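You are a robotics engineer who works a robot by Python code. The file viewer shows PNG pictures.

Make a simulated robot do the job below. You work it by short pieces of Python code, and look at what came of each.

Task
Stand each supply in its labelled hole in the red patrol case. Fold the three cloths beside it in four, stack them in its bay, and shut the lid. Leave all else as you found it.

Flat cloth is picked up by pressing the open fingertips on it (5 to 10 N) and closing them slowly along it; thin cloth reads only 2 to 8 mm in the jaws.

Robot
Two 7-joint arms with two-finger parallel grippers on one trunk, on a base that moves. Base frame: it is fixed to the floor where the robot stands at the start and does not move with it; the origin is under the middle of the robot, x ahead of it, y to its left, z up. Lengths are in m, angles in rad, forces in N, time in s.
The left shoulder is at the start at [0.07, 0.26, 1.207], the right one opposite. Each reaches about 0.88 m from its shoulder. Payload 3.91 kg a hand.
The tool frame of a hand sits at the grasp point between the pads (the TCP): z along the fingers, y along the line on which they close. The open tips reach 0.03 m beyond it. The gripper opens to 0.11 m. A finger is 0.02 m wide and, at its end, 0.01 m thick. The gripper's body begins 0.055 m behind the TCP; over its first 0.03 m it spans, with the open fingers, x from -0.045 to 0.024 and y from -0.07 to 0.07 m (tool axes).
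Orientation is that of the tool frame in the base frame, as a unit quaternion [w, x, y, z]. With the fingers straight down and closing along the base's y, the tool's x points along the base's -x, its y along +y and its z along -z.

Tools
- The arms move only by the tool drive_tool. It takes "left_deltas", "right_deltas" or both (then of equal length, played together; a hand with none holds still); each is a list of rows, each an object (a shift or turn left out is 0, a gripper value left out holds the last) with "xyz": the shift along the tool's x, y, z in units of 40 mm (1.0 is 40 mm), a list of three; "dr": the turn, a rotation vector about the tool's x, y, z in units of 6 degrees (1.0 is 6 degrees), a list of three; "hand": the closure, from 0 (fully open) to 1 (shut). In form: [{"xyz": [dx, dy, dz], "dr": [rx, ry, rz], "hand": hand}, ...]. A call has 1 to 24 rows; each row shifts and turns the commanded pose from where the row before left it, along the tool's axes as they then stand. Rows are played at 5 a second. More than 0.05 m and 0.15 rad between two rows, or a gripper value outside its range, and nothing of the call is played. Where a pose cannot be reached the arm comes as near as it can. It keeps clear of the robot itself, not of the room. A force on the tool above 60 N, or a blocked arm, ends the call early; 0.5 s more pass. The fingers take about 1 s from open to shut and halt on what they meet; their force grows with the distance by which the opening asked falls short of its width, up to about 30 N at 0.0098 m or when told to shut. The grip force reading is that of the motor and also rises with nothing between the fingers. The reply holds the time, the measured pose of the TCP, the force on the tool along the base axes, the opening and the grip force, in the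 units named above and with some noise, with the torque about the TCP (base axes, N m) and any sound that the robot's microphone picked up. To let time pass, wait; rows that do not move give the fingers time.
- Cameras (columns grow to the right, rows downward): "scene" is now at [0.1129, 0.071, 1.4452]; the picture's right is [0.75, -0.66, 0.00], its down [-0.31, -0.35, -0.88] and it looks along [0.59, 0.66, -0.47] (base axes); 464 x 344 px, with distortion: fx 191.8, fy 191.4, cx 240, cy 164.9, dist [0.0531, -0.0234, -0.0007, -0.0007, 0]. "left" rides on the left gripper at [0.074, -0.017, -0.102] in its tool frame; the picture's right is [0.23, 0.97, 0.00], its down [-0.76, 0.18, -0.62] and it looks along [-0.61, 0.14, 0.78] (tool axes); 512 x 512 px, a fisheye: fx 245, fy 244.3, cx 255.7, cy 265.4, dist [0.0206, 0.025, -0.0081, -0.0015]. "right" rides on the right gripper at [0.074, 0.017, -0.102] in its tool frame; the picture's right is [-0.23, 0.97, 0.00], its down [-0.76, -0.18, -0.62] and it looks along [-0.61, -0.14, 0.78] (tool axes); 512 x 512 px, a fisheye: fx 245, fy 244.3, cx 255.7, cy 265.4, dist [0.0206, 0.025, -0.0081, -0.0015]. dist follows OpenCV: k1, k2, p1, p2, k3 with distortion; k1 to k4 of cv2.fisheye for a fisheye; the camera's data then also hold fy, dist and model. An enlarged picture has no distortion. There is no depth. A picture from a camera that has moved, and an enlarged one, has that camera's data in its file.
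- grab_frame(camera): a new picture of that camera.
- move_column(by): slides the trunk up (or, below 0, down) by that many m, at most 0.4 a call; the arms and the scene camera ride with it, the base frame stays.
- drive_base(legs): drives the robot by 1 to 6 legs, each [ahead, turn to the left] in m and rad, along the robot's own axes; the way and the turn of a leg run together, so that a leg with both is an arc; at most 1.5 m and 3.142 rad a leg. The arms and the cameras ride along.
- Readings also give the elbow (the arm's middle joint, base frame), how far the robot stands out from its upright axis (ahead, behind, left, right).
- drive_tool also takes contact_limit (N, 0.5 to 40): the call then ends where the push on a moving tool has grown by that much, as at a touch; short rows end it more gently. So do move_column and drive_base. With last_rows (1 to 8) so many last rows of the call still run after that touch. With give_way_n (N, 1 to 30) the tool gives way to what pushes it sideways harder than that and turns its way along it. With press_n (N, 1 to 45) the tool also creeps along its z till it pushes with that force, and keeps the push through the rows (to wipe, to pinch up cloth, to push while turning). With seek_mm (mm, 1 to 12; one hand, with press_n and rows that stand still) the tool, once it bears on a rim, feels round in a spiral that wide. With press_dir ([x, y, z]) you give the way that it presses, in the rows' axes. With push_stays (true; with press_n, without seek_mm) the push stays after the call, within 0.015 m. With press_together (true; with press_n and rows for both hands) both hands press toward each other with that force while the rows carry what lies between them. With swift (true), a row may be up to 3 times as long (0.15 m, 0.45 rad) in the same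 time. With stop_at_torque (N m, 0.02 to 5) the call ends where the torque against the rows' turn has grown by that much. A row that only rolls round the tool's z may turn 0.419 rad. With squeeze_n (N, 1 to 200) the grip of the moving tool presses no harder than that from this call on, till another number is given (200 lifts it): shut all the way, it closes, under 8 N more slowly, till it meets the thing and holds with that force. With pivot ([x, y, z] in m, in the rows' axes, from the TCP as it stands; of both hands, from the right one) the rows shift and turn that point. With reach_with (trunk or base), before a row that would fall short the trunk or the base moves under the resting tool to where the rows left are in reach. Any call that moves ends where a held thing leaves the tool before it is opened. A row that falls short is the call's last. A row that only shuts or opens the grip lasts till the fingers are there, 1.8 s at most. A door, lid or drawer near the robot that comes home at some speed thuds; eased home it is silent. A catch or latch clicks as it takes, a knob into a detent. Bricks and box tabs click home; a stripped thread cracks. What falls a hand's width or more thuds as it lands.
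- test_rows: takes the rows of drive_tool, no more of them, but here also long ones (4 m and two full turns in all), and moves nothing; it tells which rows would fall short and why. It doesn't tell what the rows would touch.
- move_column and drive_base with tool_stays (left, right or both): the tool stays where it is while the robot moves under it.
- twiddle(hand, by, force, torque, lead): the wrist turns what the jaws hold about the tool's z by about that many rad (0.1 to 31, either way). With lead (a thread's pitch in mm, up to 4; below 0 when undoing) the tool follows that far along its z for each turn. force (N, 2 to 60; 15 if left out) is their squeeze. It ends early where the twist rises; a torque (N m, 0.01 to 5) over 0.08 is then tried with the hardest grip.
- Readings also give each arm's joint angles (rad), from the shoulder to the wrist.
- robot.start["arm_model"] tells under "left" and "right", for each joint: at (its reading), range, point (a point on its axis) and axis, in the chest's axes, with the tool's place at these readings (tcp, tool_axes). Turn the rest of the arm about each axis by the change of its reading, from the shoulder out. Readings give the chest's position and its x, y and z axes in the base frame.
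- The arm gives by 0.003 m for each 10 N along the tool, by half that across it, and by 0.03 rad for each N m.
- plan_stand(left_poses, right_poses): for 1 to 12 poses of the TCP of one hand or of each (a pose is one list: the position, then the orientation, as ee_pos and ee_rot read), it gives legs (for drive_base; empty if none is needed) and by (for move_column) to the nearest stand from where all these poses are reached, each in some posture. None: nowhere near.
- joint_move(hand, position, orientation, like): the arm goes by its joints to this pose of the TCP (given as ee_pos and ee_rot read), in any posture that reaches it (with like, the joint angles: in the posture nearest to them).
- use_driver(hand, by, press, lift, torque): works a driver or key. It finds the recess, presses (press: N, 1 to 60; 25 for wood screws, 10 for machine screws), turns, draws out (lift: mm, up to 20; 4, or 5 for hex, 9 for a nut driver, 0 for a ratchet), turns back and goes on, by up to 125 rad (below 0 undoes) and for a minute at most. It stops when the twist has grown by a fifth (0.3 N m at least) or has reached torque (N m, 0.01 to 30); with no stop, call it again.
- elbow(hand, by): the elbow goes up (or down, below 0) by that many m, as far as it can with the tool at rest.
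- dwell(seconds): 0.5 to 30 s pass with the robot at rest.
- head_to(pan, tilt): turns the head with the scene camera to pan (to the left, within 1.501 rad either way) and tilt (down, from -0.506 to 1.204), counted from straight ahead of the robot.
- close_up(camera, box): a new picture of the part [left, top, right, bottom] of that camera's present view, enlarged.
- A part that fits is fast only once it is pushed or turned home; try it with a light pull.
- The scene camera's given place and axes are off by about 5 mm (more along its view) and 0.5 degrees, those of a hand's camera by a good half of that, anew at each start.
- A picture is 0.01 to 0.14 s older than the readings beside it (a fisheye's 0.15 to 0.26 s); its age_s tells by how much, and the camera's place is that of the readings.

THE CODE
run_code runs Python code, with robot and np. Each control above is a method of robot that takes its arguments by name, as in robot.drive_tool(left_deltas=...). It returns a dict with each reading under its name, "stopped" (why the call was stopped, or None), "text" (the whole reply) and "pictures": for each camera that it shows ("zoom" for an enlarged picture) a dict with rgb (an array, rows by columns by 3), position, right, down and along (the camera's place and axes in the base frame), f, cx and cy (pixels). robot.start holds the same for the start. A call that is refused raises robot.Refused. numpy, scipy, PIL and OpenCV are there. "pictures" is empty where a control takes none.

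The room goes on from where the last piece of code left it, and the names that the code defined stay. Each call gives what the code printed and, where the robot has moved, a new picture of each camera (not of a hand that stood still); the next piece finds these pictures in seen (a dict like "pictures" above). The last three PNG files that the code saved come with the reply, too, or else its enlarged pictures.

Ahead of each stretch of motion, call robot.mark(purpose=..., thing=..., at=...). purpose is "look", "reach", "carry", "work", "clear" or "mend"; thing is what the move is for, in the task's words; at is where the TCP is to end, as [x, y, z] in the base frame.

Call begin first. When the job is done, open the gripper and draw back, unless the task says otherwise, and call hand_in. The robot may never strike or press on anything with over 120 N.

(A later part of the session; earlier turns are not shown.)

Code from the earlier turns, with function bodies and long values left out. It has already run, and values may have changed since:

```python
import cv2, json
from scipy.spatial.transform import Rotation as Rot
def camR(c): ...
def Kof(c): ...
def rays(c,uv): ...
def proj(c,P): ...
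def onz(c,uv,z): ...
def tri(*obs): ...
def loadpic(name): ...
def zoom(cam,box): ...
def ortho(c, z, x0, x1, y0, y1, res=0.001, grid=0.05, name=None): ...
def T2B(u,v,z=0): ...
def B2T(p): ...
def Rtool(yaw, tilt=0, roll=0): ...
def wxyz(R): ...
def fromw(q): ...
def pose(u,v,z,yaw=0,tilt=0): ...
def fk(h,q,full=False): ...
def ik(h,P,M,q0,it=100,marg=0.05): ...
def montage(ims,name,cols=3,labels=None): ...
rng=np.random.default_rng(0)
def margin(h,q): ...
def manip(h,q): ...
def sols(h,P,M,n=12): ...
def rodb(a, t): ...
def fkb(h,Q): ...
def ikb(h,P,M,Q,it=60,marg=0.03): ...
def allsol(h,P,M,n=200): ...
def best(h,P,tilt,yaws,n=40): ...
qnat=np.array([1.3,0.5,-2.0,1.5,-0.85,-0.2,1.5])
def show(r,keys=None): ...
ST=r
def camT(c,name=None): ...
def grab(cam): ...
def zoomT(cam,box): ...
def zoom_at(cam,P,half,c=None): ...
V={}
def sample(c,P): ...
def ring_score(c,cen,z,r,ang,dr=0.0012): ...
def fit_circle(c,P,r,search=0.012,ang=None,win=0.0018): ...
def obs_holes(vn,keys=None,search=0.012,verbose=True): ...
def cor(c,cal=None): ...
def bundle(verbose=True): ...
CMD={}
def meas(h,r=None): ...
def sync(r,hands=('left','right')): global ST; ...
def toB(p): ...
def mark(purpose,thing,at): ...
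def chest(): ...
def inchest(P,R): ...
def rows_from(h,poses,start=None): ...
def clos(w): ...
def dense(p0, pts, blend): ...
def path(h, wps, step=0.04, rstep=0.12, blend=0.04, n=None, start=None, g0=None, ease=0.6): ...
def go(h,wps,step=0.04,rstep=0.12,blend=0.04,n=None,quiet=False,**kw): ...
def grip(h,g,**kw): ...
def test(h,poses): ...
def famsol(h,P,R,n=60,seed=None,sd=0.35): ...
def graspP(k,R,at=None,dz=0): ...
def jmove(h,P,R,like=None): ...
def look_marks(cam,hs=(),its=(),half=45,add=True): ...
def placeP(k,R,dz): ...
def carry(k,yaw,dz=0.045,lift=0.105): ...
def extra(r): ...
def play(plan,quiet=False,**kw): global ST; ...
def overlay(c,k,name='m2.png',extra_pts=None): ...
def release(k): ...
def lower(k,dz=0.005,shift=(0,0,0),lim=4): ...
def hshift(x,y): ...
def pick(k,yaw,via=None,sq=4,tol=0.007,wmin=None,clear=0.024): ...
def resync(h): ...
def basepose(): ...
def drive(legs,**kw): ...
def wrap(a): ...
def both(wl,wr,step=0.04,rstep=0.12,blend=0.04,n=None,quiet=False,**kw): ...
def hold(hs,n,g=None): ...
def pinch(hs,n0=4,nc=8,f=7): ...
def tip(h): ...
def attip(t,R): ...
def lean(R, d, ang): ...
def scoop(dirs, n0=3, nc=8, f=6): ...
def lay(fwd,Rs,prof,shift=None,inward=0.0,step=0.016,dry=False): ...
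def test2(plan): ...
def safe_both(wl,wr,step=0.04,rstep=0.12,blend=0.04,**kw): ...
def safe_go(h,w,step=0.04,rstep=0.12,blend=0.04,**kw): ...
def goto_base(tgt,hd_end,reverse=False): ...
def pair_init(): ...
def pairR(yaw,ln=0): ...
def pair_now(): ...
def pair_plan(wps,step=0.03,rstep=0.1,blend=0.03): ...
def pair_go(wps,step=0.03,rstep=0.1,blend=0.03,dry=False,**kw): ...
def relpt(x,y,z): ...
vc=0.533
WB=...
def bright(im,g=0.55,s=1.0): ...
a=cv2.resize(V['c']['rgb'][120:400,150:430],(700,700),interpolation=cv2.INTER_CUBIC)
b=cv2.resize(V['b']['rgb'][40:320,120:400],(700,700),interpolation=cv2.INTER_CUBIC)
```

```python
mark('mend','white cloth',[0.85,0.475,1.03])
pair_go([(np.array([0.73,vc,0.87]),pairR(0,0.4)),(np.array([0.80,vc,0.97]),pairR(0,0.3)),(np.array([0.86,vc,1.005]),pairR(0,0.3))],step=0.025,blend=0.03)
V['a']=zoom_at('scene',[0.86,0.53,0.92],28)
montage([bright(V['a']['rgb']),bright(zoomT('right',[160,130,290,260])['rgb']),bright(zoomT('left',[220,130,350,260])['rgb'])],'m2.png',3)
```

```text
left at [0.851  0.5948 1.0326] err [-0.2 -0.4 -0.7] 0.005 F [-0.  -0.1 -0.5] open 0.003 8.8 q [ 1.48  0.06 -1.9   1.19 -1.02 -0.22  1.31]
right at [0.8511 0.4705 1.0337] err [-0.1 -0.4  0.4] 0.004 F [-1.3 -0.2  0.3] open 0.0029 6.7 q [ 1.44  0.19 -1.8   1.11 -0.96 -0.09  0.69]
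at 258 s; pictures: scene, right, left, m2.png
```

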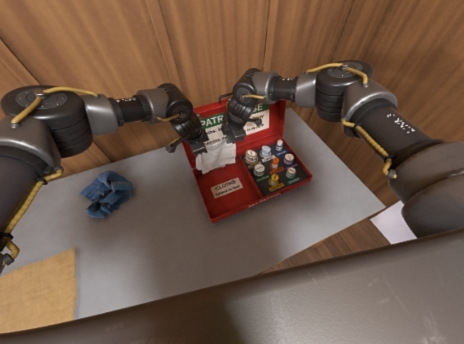

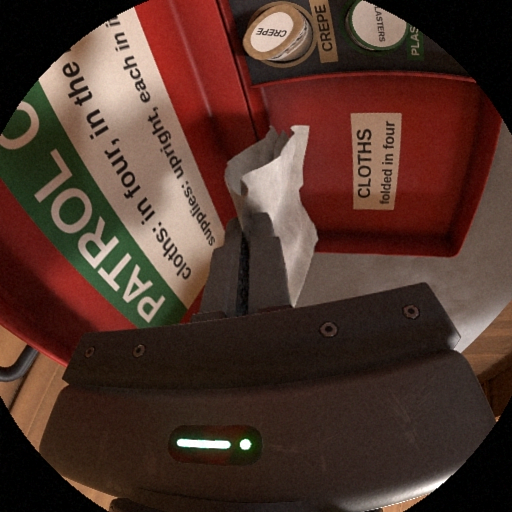

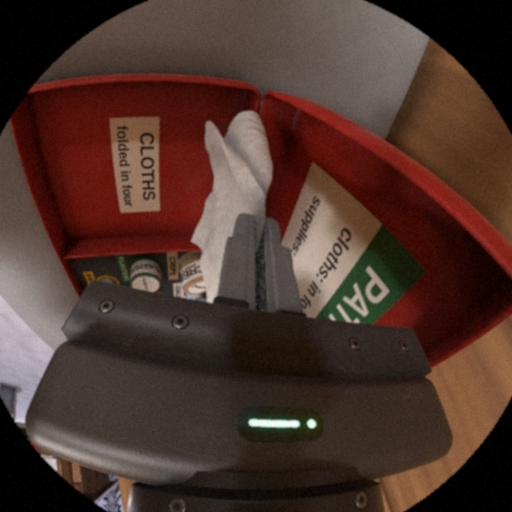

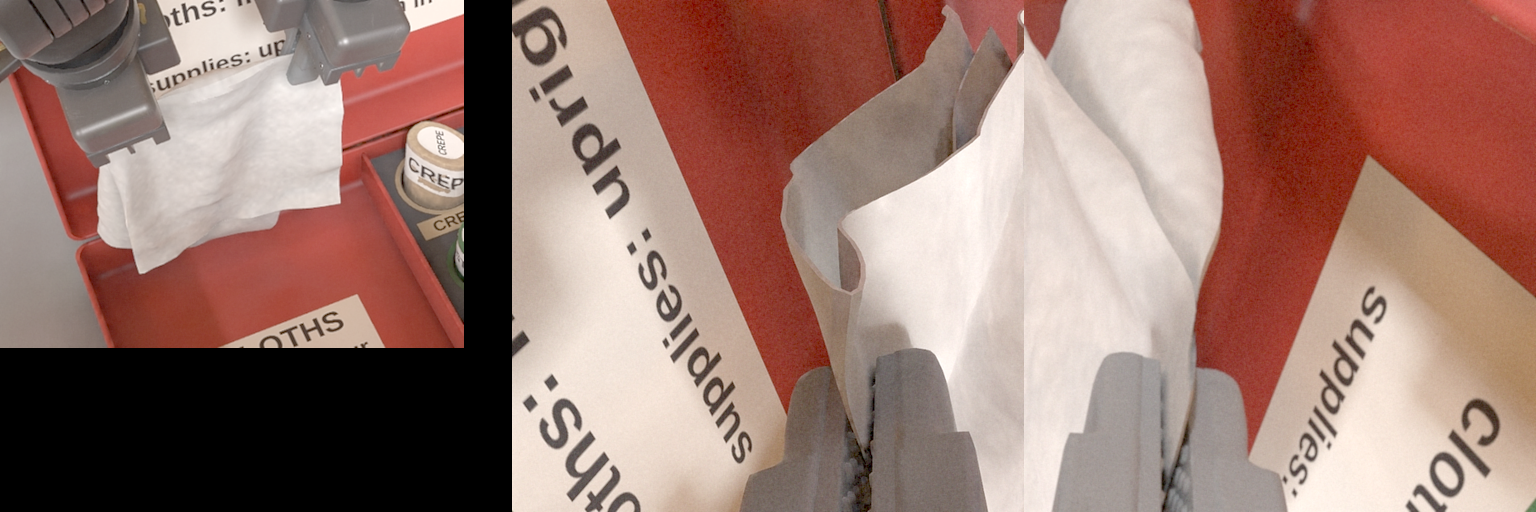

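```python
mark('carry','white cloth',[0.672,0.47,0.845])
WB=[(np.array([0.868,vc,0.965]),pairR(0,0.4)),(np.array([0.893,vc,0.953]),pairR(0,0.4))]
if pair_go(WB,step=0.012,blend=0.015,quiet=True):
    WB=[(np.array([0.875,vc,0.937]),pairR(0,0.4)),(np.array([0.82,vc,0.921]),pairR(0,0.4)),(np.array([0.755,vc,0.872]),pairR(0,0.44)),(np.array([0.686,vc,0.820]),pairR(0,0.48))]
    pair_go(WB,step=0.019,blend=0.025)
V['a']=zoom_at('scene',[0.78,0.53,0.82],30)
ortho(cor(V['a']),0.815,0.62,0.92,0.4,0.66,res=0.0004,name='m1.png')
montage([bright(zoomT('right',[100,150,270,320])['rgb']),bright(zoomT('left',[245,150,415,320])['rgb'])],'m2.png',2)
```

```text
left at [0.672  0.595  0.8464] err [-0.3 -0.1  0.1] 0.003 F [0.2 0.  2.4] open 0.0032 9.7 q [ 1.09 -0.03 -2.13  1.39 -0.78 -0.87  1.5 ]
right at [0.672  0.4697 0.8466] err [-0.3 -1.1  0.3] 0.002 F [-1.1 -0.3  1.1] open 0.0029 7.5 q [ 1.04  0.43 -2.03  1.57 -0.32 -0.68  0.53]
at 263 s; pictures: scene, right, left, m1.png, m2.png
```

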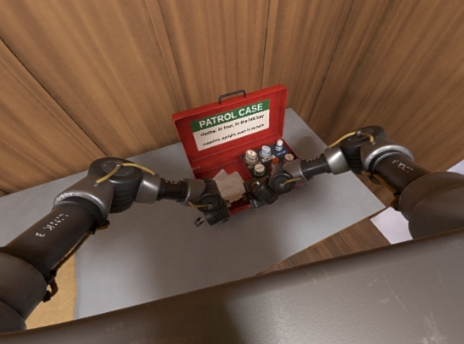

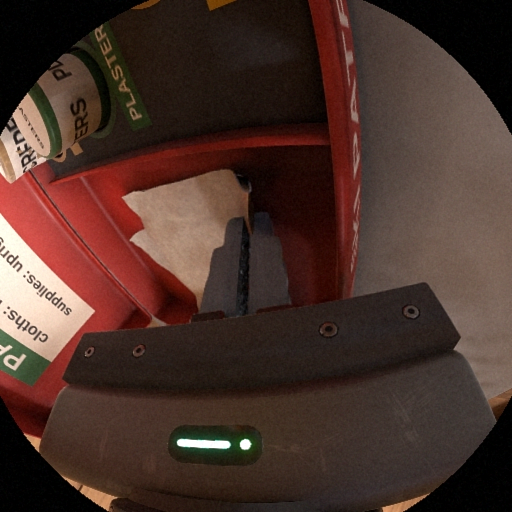

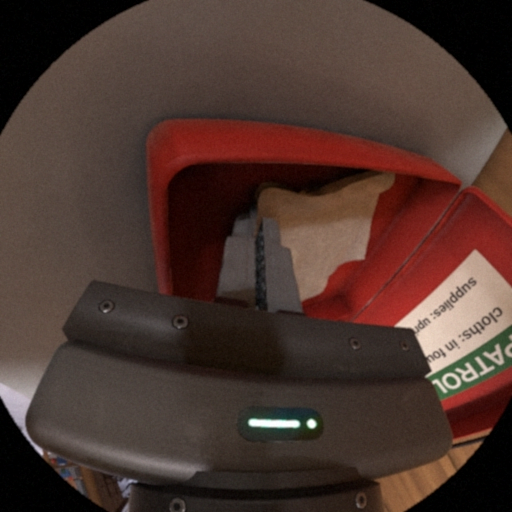

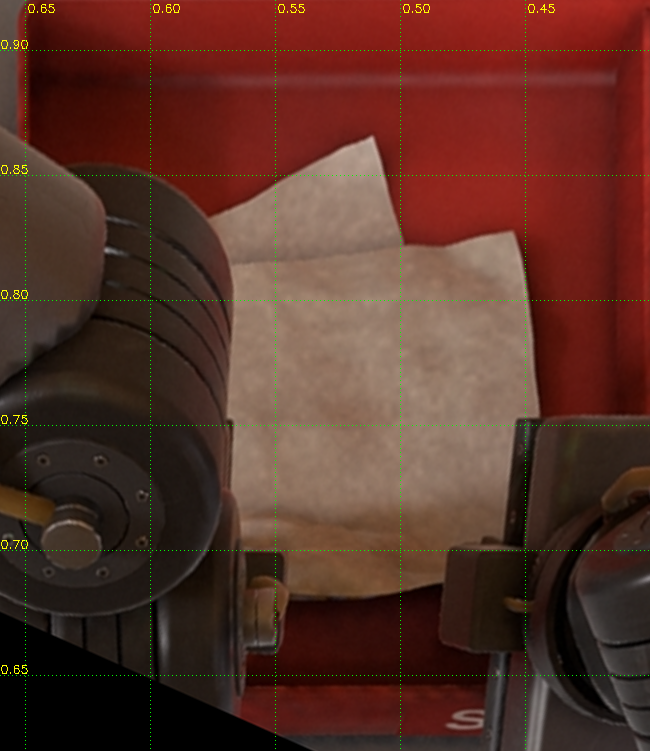

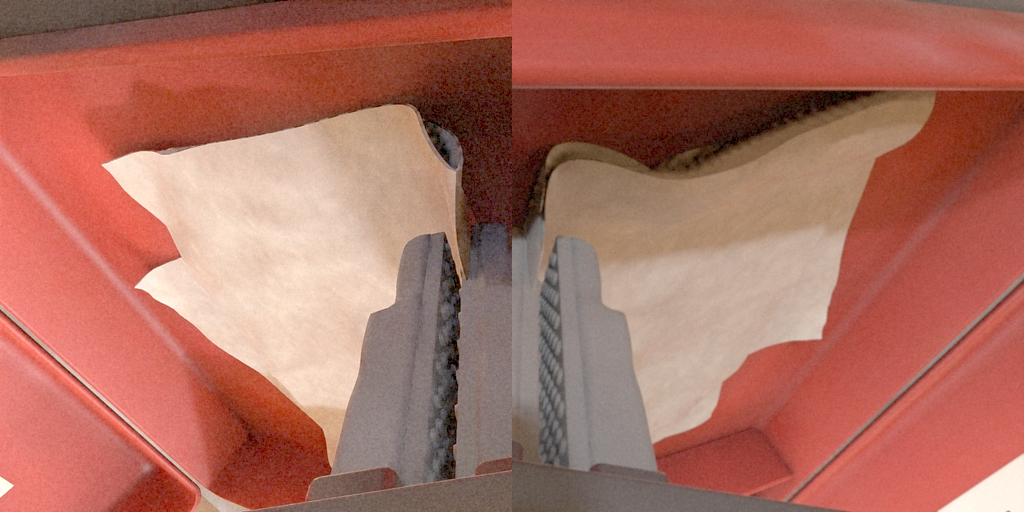

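```python
mark('clear','white cloth',[0.70,0.40,1.0])
play(hold(['left','right'],1,clos(0.016)),quiet=True)
W={}
for h in ('left','right'):
    p,R=CMD[h]; Q=Rot.from_euler('y',0.12)*R
    W[h]=[(p+[-0.018,0,0.04],Q,None)]
W['left']+=[(np.array([0.68,0.72,1.0]),Rtool(-1.5,0.1),clos(0.04))]
W['right']+=[(np.array([0.72,0.42,0.99]),Rtool(1.2,0.1),clos(0.03))]
safe_both(W['left'],W['right'],step=0.025,blend=0.02)
V['a']=zoom_at('scene',[0.76,0.53,0.82],32); V['c']=zoom_at('right',[0.76,0.53,0.82],110); V['b']=zoom_at('left',[0.76,0.53,0.82],90)
montage([ortho(cor(V[k]),0.813,0.62,0.92,0.4,0.66,res=0.0005) for k in 'abc'],'m1.png',3)
```

```text
left at [0.6797 0.7198 0.9996] err [-0.3 -0.2 -0.4] 0.006 F [-0.5  0.1 -0.4] open 0.0403 0.0 q [ 1.36  0.39 -1.82  1.87 -1.21 -0.3   1.72]
right at [0.7196 0.4193 0.9901] err [-0.4 -0.7  0.1] 0.001 F [-0.7 -0.4  0.2] open 0.0289 0.0 q [ 1.36  0.38 -1.78  1.44 -1.17 -0.12  1.2 ]
at 266 s; pictures: scene, right, left, m1.png
```

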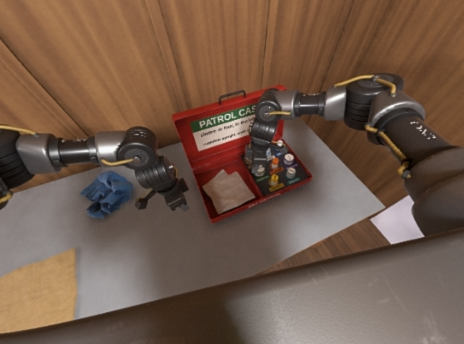

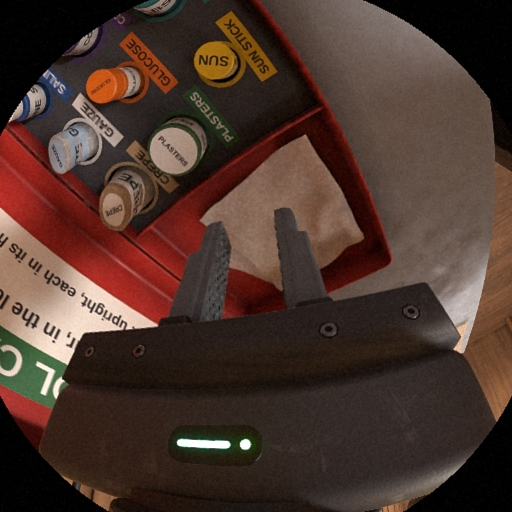

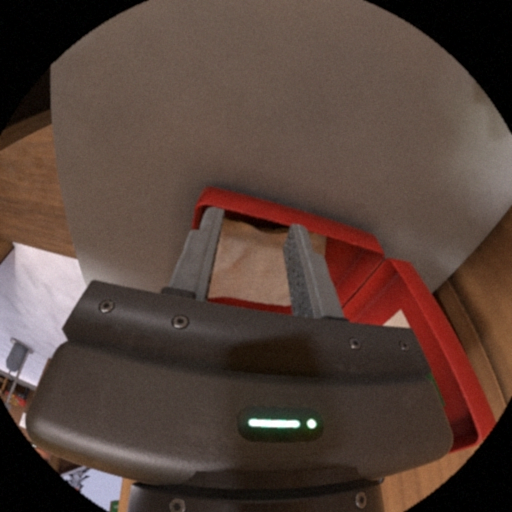

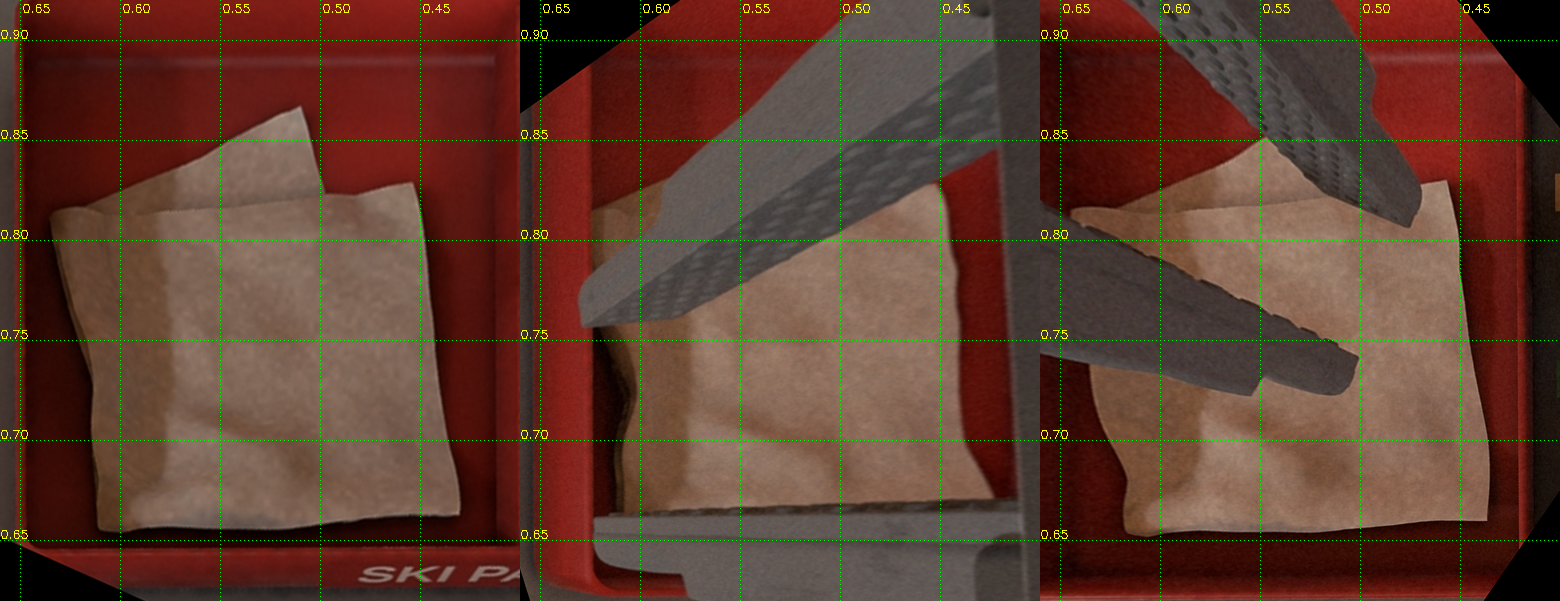

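```python
Rf=lean(Rtool(1.57,0),[1,0],0.45)
t0=np.array([0.851,0.524,0.816])
mark('mend','white cloth',attip(t0,Rf))
resync('right')
ok=safe_go('right',[(attip(t0+[-0.03,-0.01,0.09],Rf),Rf,clos(0.012)),(attip(t0+[0,0,0.03],Rf),Rf,1.0),(attip(t0,Rf),Rf,1.0)],step=0.025,blend=0.03)
if ok:
    play(hold(['right'],5),press_n=3.5,press_dir=[float(x) for x in Rf.inv().apply([0,0,-1])])
    print(tip('right'))
    montage([bright(zoomT('right',[150,120,350,320])['rgb']),bright(zoom_at('scene',[0.8,0.53,0.82],30)['rgb'])],'m2.png',2)
```

```text
right at [0.8379 0.524  0.8433] err [-0.  -0.   0.3] 0.004 F [-1.2 -0.4  1.3] open 0.0 23.8 q [ 1.08 -0.11 -2.03  0.63 -0.58 -0.26  0.59]
right at [0.8384 0.524  0.8408] err [ 0.4  0.  -2.2] 0.004 F [-1.6 -0.4  1.3] open 0.0 23.5 q [ 1.07 -0.11 -2.03  0.61 -0.57 -0.26  0.58]
[0.8515 0.5241 0.8138]
at 270 s; pictures: scene, right, m2.png
```

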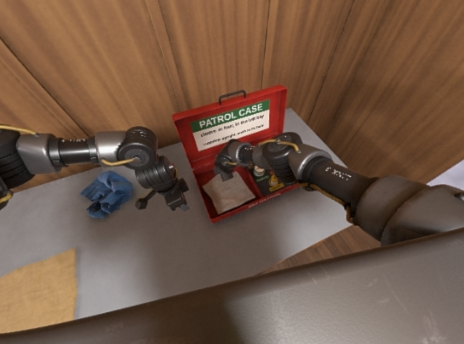

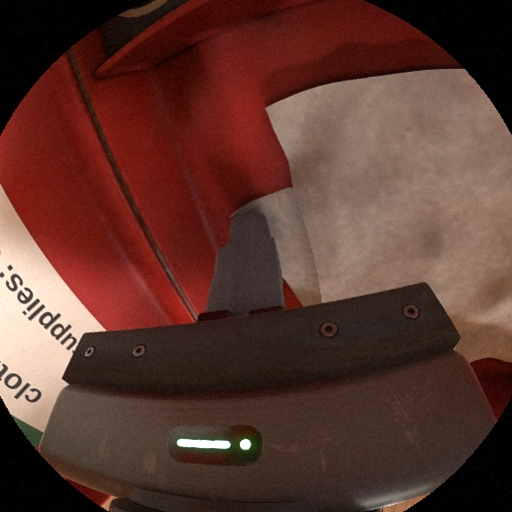

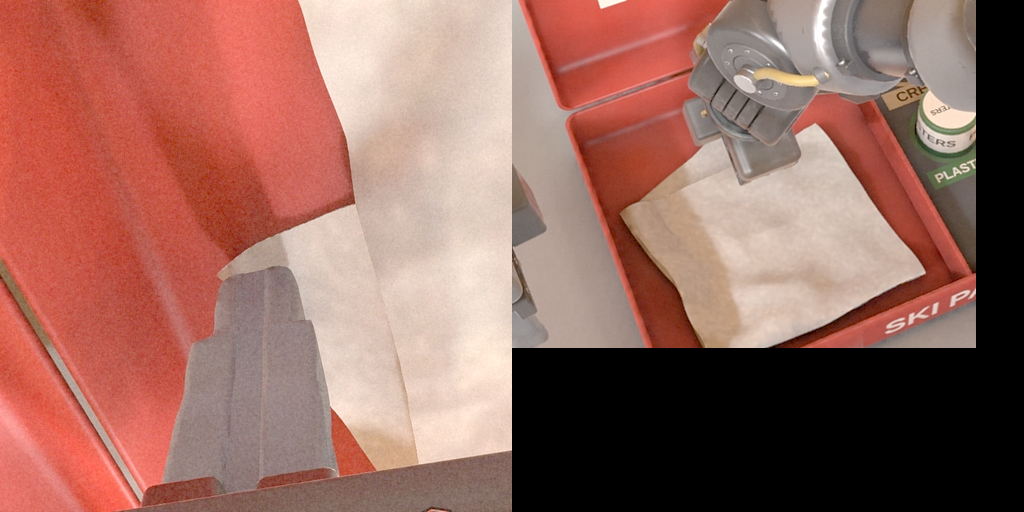

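```python
dn=[float(x) for x in Rf.inv().apply([0,0,-1])]
go('right',[(CMD['right'][0]-[0,0,0.008],Rf)],step=0.002,contact_limit=2.5)
print(tip('right'))
p=meas('right')[0]; CMD['right']=(p,Rf)
ps=[(p,Rf,None)]*2+[(a,b,None) for a,b,c in path('right',[(p+[-0.004,-0.02,0],Rf),(p+[-0.014,-0.043,0],Rf)],step=0.006,blend=0.01)]
play({'right':ps},press_n=4,press_dir=dn)
montage([bright(zoomT('right',[150,120,350,320])['rgb']),bright(zoom_at('scene',[0.8,0.53,0.82],30)['rgb'])],'m2.png',2)
```

```text
right at [0.8384 0.5241 0.8395] err [0.  0.1 6.7] 0.004 F [-1.3 -0.4  1.9] open 0.0 23.8 q [ 1.06 -0.12 -2.03  0.6  -0.57 -0.25  0.58]
  >> ["stopped in row 4 (right hand): the force on the tool changed by as much as was asked; the commanded pose now lies on the row's line, as far along as the tool got"]
STOP stopped in row 4 (right hand): the force on the tool changed by as much as was asked; the commanded pose now lies on the row's line, as far along as the tool got
[0.8516 0.5241 0.8125]
right at [0.824  0.4817 0.8393] err [-0.4  0.6 -0.2] 0.006 F [-1.2  0.1  3.9] open 0.0 23.5 q [ 1.09  0.03 -2.02  0.8  -0.54 -0.32  0.58]
at 273 s; pictures: scene, right, m2.png
```

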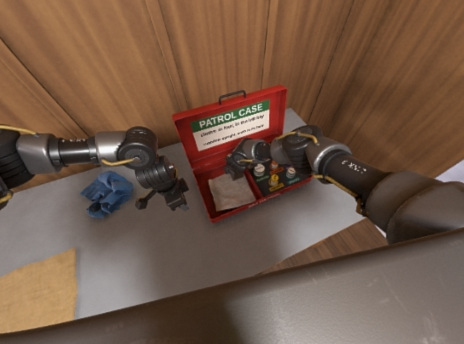

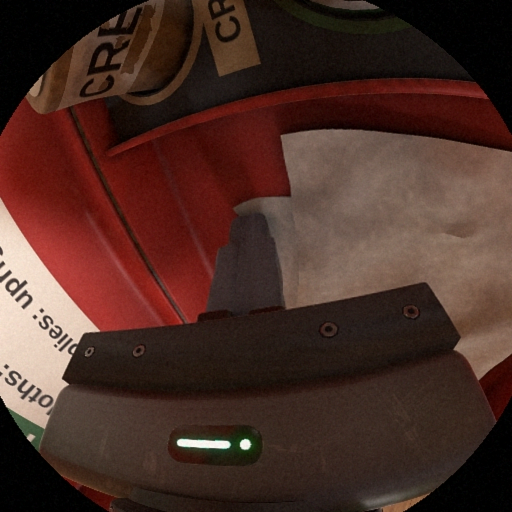

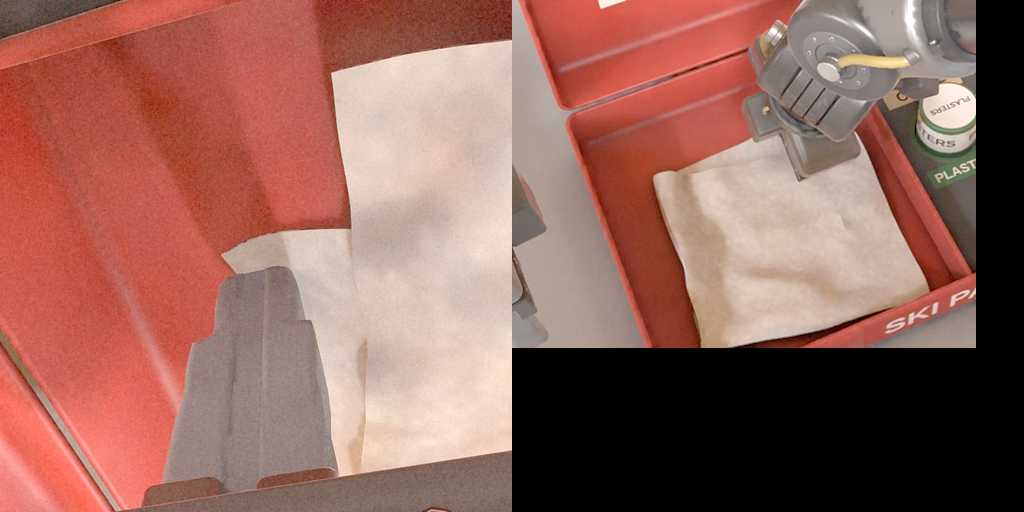

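```python
mark('clear','white cloth',[0.70,0.42,1.0])
safe_go('right',[(CMD['right'][0]+[-0.005,0,0.06],Rf,None),(np.array([0.70,0.42,1.0]),Rtool(1.3,0.05),clos(0.045))],step=0.03,blend=0.03)
V['a']=zoom_at('scene',[0.76,0.53,0.82],32); V['c']=zoom_at('right',[0.76,0.53,0.82],110); V['b']=zoom_at('left',[0.76,0.53,0.82],90)
montage([ortho(cor(V[k]),0.813,0.62,0.92,0.4,0.66,res=0.0005) for k in 'abc'],'m1.png',3)
```

```text
right at [0.6999 0.4191 1.0005] err [-0.1 -0.9  0.5] 0.007 F [-1.  -0.3  0.1] open 0.045 0.1 q [ 1.37  0.39 -1.75  1.52 -1.26 -0.16  1.18]
at 276 s; pictures: scene, right, m1.png
```

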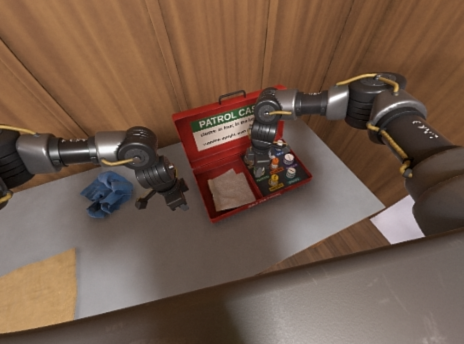

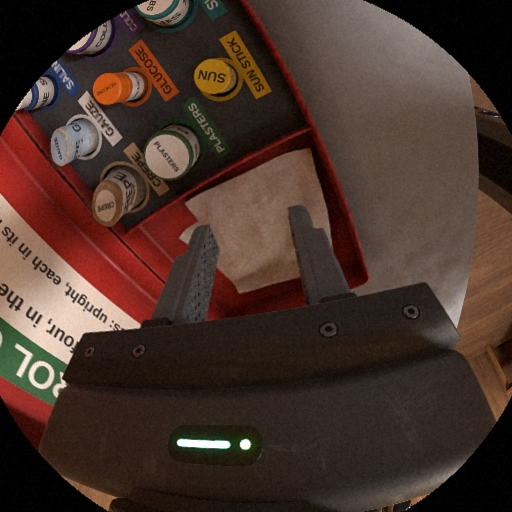

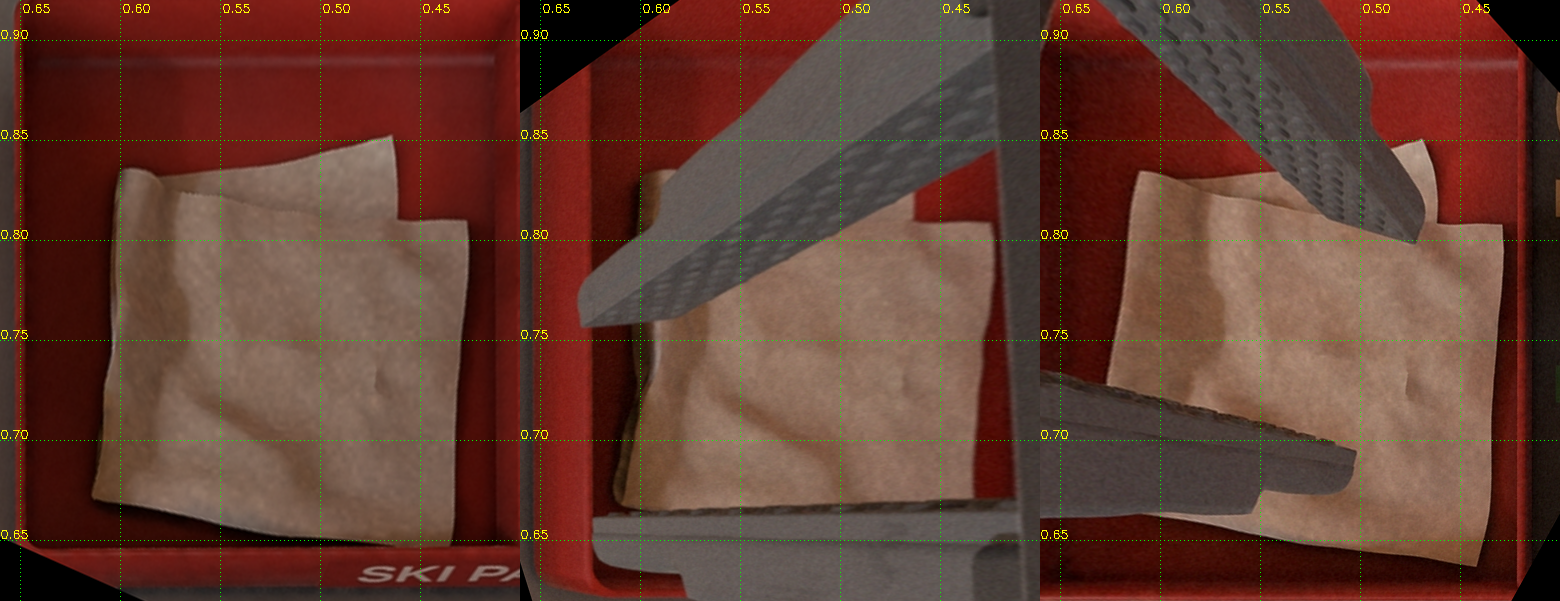

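```python
def famsol_at(h,P,R,b,hd,zc,seed=None,n=60):
    A=Rot.from_euler('z',hd).as_matrix(); p=A.T@(np.asarray(P)-np.r_[b,zc]); M=A.T@R.as_matrix()
    s=np.tile(qnat,(n,1))+rng.normal(0,0.35,(n,7)); s[:,6]=rng.uniform(-2.8,2.8,n)
    Q,e,mg,sv,pts=ikb(h,p,M,s,40); ok=(e<1e-3)&(Q[:,2]<-0.8)&(Q[:,4]<0)
    if not ok.any(): return 0,None
    sc=np.where(ok,np.minimum(mg,5*sv),-1); i=sc.argmax(); return round(sc[i],2),np.round(Q[i],2)
b,hd=basepose()
for hd_,zc in ((hd,1.408),(-0.42,1.408),(-0.42,1.35)):
    print(hd_,zc)
    for yaw,tl in ((0,0.25),(-0.5,0.25),(-0.8,0.25),(-0.8,0.35)):
        R=Rtool(yaw,tl); print('  L',yaw,tl,famsol_at('left',attip([0.785,0.452,0.812],R),R,b,hd_,zc))
    for yaw,tl in ((0,0.25),(0.5,0.25),(0.8,0.25)):
        R=Rtool(yaw,tl); print('  R',yaw,tl,famsol_at('right',attip([0.83,0.487,0.81],R),R,b,hd_,zc))
```

```text
-0.21229496518971852 1.408
  L 0 0.25 (0, None)
  L -0.5 0.25 (0, None)
  L -0.8 0.25 (0, None)
  L -0.8 0.35 (0, None)
  R 0 0.25 (np.float64(0.22), array([ 0.85, -0.06, -0.9 ,  0.49, -0.67, -0.77,  1.14]))
  R 0.5 0.25 (np.float64(0.19), array([ 1.15, -0.12, -2.35,  0.51, -0.56,  0.27,  1.87]))
  R 0.8 0.25 (np.float64(0.1), array([ 1.11, -0.16, -2.4 ,  0.34, -0.54,  0.46,  1.56]))
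-0.42 1.408
  L 0 0.25 (np.float64(0.17), array([ 0.8 , -0.23, -0.81,  0.45, -0.38, -1.05,  1.53]))
  L -0.5 0.25 (np.float64(0.26), array([ 0.77, -0.14, -0.84,  0.59, -0.56, -0.96,  1.2 ]))
  L -0.8 0.25 (np.float64(0.27), array([ 0.81, -0.11, -0.9 ,  0.57, -0.68, -0.83,  1.04]))
  L -0.8 0.35 (np.float64(0.38), array([ 0.77, -0.02, -1.03,  0.76, -0.64, -0.79,  1.16]))
  R 0 0.25 (0, None)
  R 0.5 0.25 (0, None)
  R 0.8 0.25 (0, None)
-0.42 1.35
  L 0 0.25 (np.float64(0.25), array([ 0.85, -0.15, -0.84,  0.68, -0.82, -1.17,  1.96]))
  L -0.5 0.25 (np.float64(0.33), array([ 0.97, -0.07, -1.19,  0.73, -1.01, -0.79,  1.87]))
  L -0.8 0.25 (np.float64(0.37), array([ 0.94, -0.03, -1.13,  0.77, -1.  , -0.75,  1.53]))
  L -0.8 0.35 (np.float64(0.46), array([ 0.98,  0.05, -1.36,  0.96, -0.91, -0.66,  1.71]))
  R 0 0.25 (0, None)
  R 0.5 0.25 (0, None)
  R 0.8 0.25 (0, None)
at 276 s; pictures: none, as the robot has not moved
```

```python
def pinch(hs,n0=4,f=7,dw=0.011,**kw):
    # close in steps down to 15 mm, then shut in one go
    w0={h:ST[h+'_opening'] for h in hs}; nc=max(1,int(np.ceil((max(w0.values())-0.015)/dw)))
    plan={}
    for h in hs:
        gs=[clos(w0[h])]*n0+[clos(w) for w in np.linspace(w0[h],0.015,nc+1)[1:]]+[1.0,1.0,1.0]
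        plan[h]=[(CMD[h][0],CMD[h][1],float(g)) for g in gs]
    return play(plan,press_n=f,squeeze_n=200,**kw)
mark('mend','white cloth',[0.785,0.452,0.84])
drive([[0.09,-0.14]])
RTl=Rtool(-0.8,0.22); tT=np.array([0.786,0.455,0.816])
print(CMD['left'][0],CMD['right'][0])
Pw=np.array([0.74,0.27,1.02])
safe_both([(attip(tT+[-0.02,0.03,0.11],RTl),RTl,clos(0.036)),(attip(tT,RTl),RTl,clos(0.036))],[(Pw,Rtool(0.9,0.2),clos(0.036))],step=0.03,blend=0.04)
montage([bright(zoomT('left',[150,120,350,320])['rgb']),bright(zoom_at('scene',[0.8,0.5,0.82],40)['rgb'])],'m2.png',2)
```

```text
base (array([0.3144, 0.6625]), np.float64(-0.350688098465783)) None []
[0.7724 0.6296 0.997 ] [0.7517 0.329  0.9976]
left at [0.7785 0.461  0.8481] err [-2.9  1.3  2.8] 0.008 F [-0.1  0.1 -1.3] open 0.0372 0.1 q [ 1.06 -0.09 -1.86  0.99 -0.89 -0.43  2.13]
right at [0.7358 0.2711 1.0229] err [-4.2  1.1  2.9] 0.003 F [-1.2 -0.   0. ] open 0.0359 0.1 q [ 1.34  0.63 -1.64  1.63 -1.18 -0.14  1.27]
at 281 s; pictures: scene, right, left, m2.png
```

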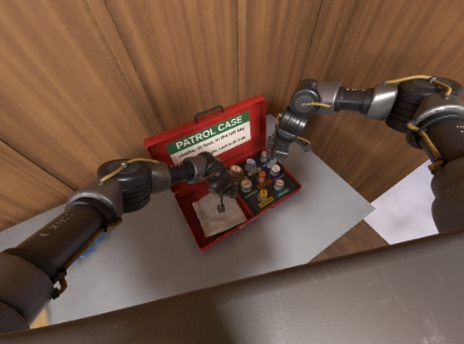

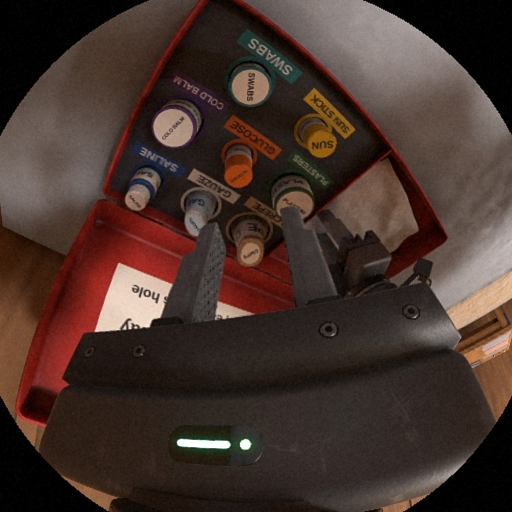

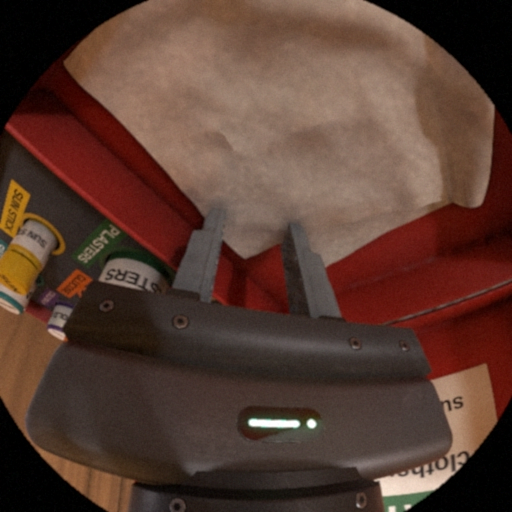

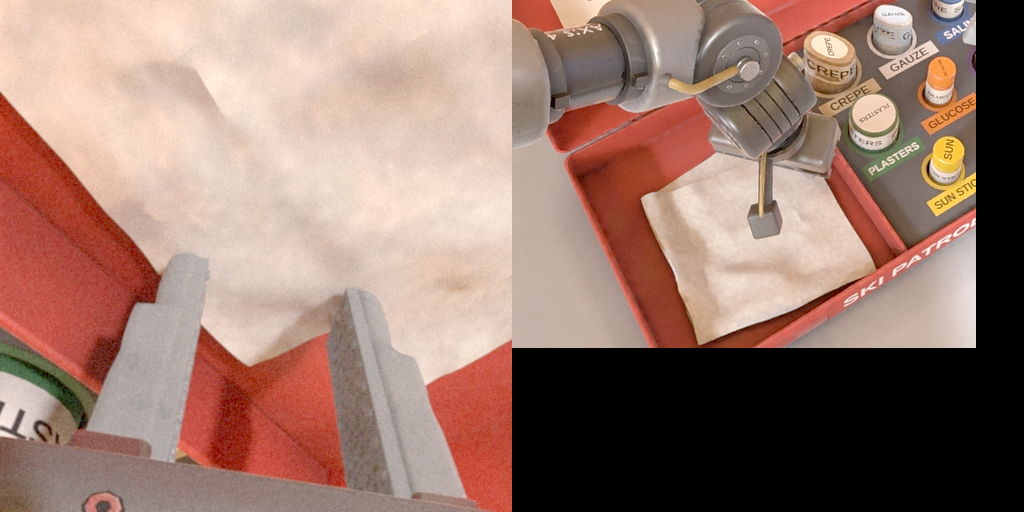

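```python
resync('left'); resync('right')
go('left',[(CMD['left'][0]-[0,0,0.004],None)],step=0.004,quiet=True)
pinch(['left'],n0=6,f=6)
CMD['left']=(meas('left')[0]-[0,0,0.002],RTl)
p=CMD['left'][0]
safe_go('left',[(p+[0,0.005,0.035],RTl),(np.array([0.755,0.56,0.96]),Rtool(-1.3,0.15)),(np.array([0.745,0.66,0.965]),Rtool(-1.7,0.1))],step=0.022,blend=0.04)
V['a']=zoom_at('scene',[0.76,0.53,0.84],42); V['c']=zoom_at('right',[0.78,0.53,0.82],70)
montage([ortho(cor(V['a']),0.811,0.62,0.92,0.4,0.7,res=0.0005),bright(V['c']['rgb'])],'m1.png',2)
```

```text
left at [0.7795 0.4596 0.8412] err [ 0.9 -1.4 -2.9] 0.013 F [0.4 0.8 7.4] open 0.0 23.7 q [ 1.04 -0.11 -1.87  0.94 -0.87 -0.43  2.11]
left at [0.7441 0.6603 0.9639] err [-0.9  0.3 -1.1] 0.005 F [-0.2 -0.  -0.9] open 0.0 23.4 q [ 1.31  0.44 -1.92  1.93 -1.12 -0.39  1.66]
at 288 s; pictures: scene, left, m1.png
```

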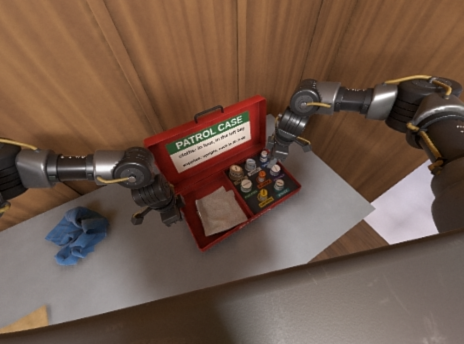

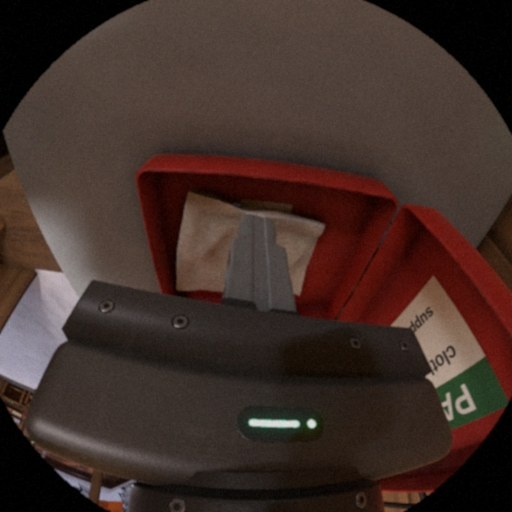

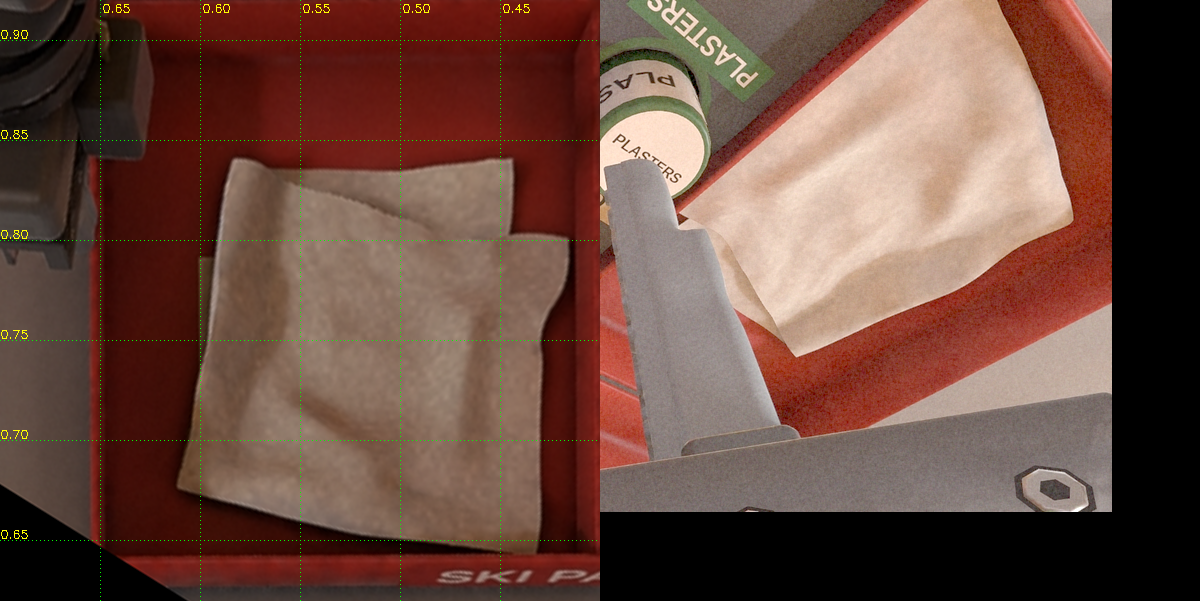

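```python
RTl=Rtool(-1.45,0.12); tT=np.array([0.769,0.458,0.815]); g=clos(0.046)
mark('mend','white cloth',attip(tT,RTl))
resync('left')
ok=safe_go('left',[(attip(tT+[0,0.03,0.09],RTl),RTl,g),(attip(tT,RTl),RTl,g)],step=0.03,blend=0.04)
if ok:
    im=bright(zoomT('left',[150,120,370,340])['rgb'])
    pinch(['left'],n0=6,f=6)
    montage([im,bright(zoomT('left',[150,120,370,340])['rgb'])],'m2.png',2)
```

```text
left at [0.7691 0.4611 0.846 ] err [ 0.6 -0.5  1.2] 0.008 F [-0.2 -0.2 -0.6] open 0.0458 0.0 q [ 1.1  -0.16 -1.96  0.87 -0.92 -0.18  1.52]
left at [0.7697 0.4599 0.8409] err [ 1.2 -1.6 -3.9] 0.006 F [ 0.6 -0.3  5.9] open 0.0027 30.4 q [ 1.08 -0.17 -1.96  0.83 -0.91 -0.16  1.5 ]
at 295 s; pictures: scene, left, m2.png
```

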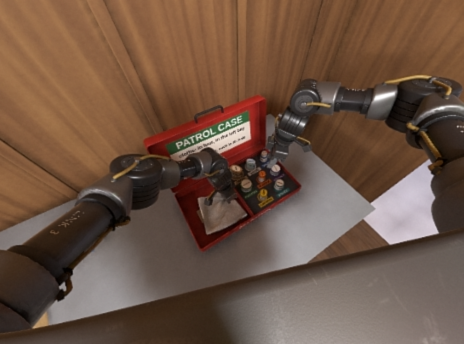

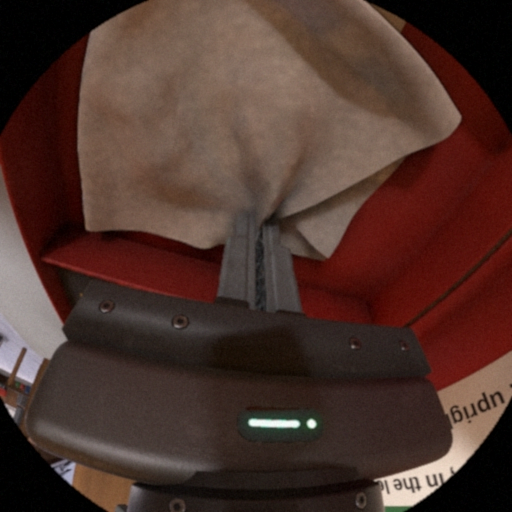

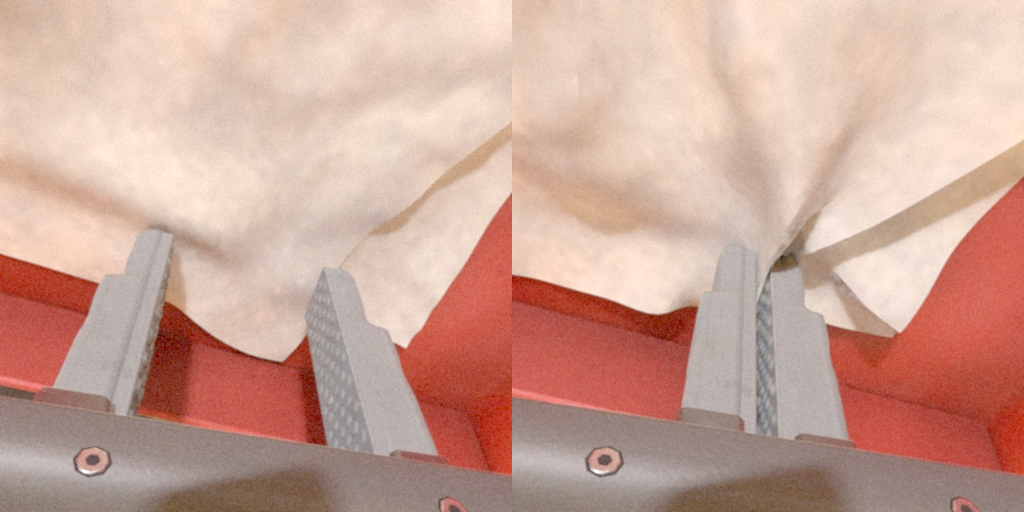

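```python
CMD['left']=(meas('left')[0]-[0,0,0.002],RTl)
p=CMD['left'][0]
safe_go('left',[(p+[0,0.005,0.035],RTl),(np.array([0.755,0.56,0.935]),Rtool(-1.6,0.12)),(np.array([0.75,0.645,0.94]),Rtool(-1.9,0.1))],step=0.022,blend=0.04)
V['a']=zoom_at('scene',[0.76,0.53,0.84],42); V['c']=zoom_at('right',[0.78,0.53,0.82],70)
montage([ortho(cor(V['a']),0.811,0.62,0.92,0.4,0.7,res=0.0005),bright(V['c']['rgb'])],'m1.png',2)
```

```text
left at [0.7485 0.6463 0.9386] err [-1.5  1.3 -1.4] 0.007 F [-0.1 -0.1 -0.8] open 0.0027 30.0 q [ 1.3   0.38 -1.97  1.82 -1.04 -0.36  1.4 ]
at 298 s; pictures: scene, left, m1.png
```

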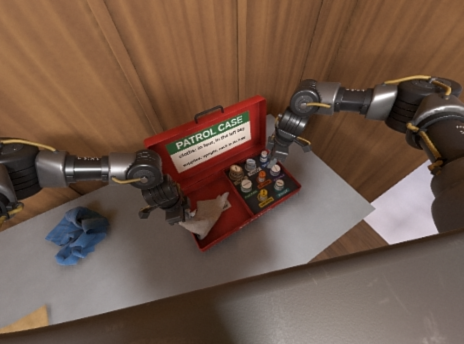

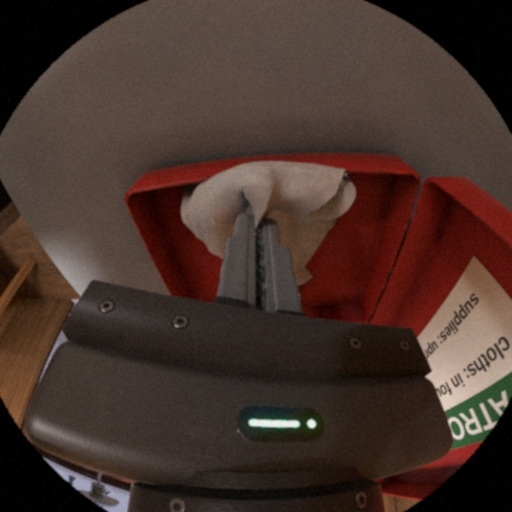

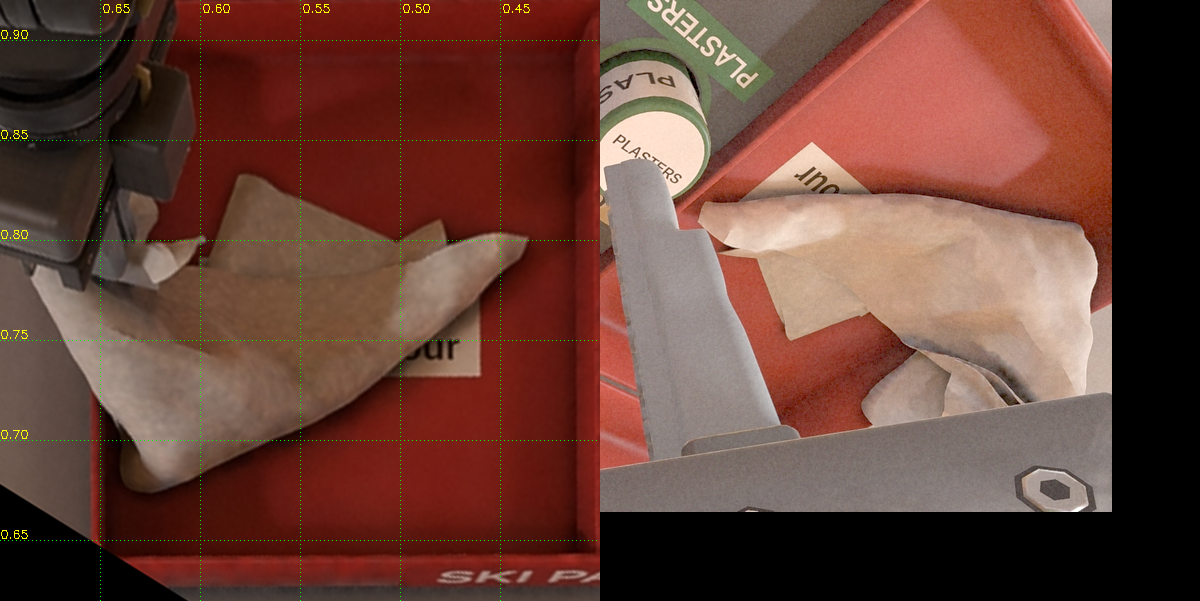

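```python
montage([bright(zoom_at('scene',[0.79,0.5,0.82],20)['rgb']),bright(zoom_at('right',[0.79,0.49,0.82],35)['rgb']),bright(zoomT('left',[170,150,370,350])['rgb'])],'m1.png',3)
```

```text
at 298 s; pictures: m1.png
```

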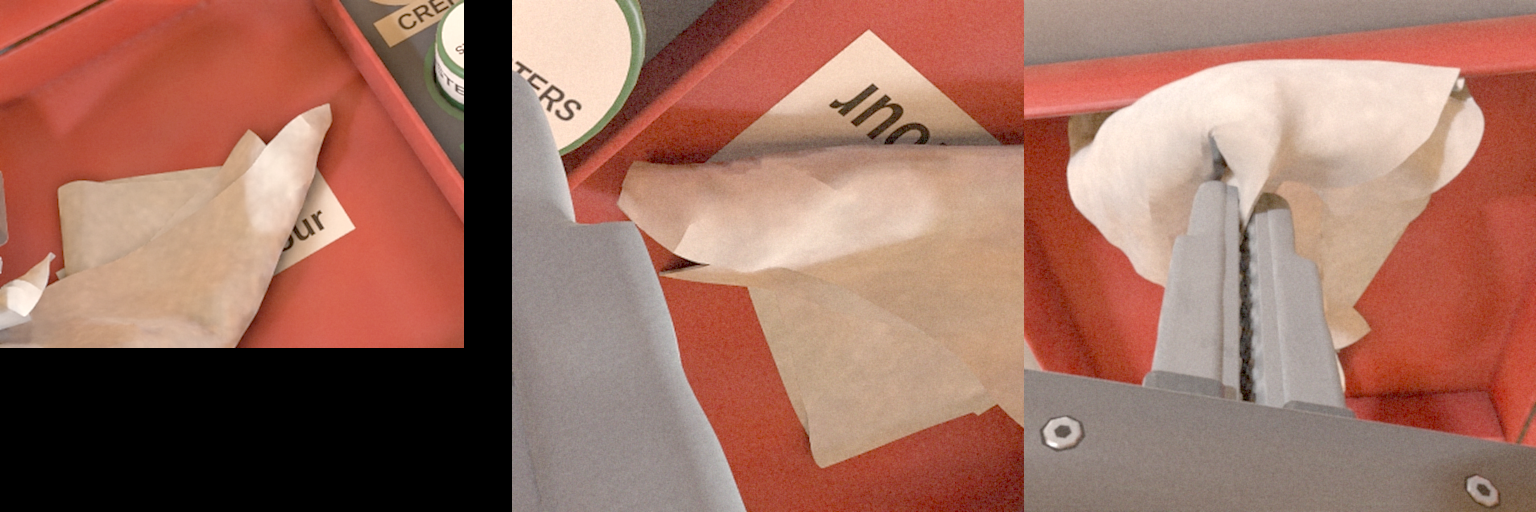

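```python
Rr=Rtool(2.05,0.05); tR=np.array([0.783,0.472,0.813]); g=clos(0.07)
mark('mend','white cloth',attip(tR,Rr))
resync('right')
ok=safe_go('right',[(attip(tR+[0,-0.02,0.13],Rr),Rr,g),(attip(tR,Rr),Rr,g)],step=0.03,blend=0.04)
if ok:
    im=bright(zoomT('right',[140,120,360,340])['rgb'])
    pinch(['right'],n0=5,f=6,dw=0.014)
    montage([im,bright(zoomT('right',[140,120,360,340])['rgb'])],'m2.png',2)
```

```text
right at [0.7848 0.4704 0.8422] err [ 1.1 -0.3 -0.8] 0.003 F [-1.  -0.1  0.3] open 0.0711 0.0 q [ 1.13 -0.14 -2.04  0.78 -0.98  0.    0.19]
right at [0.7832 0.4705 0.8373] err [-0.5 -0.2 -5.7] 0.01 F [-2.6 -0.7  6.5] open 0.0025 29.8 q [ 1.12 -0.15 -2.05  0.76 -0.97 -0.    0.18]
at 306 s; pictures: scene, right, m2.png
```

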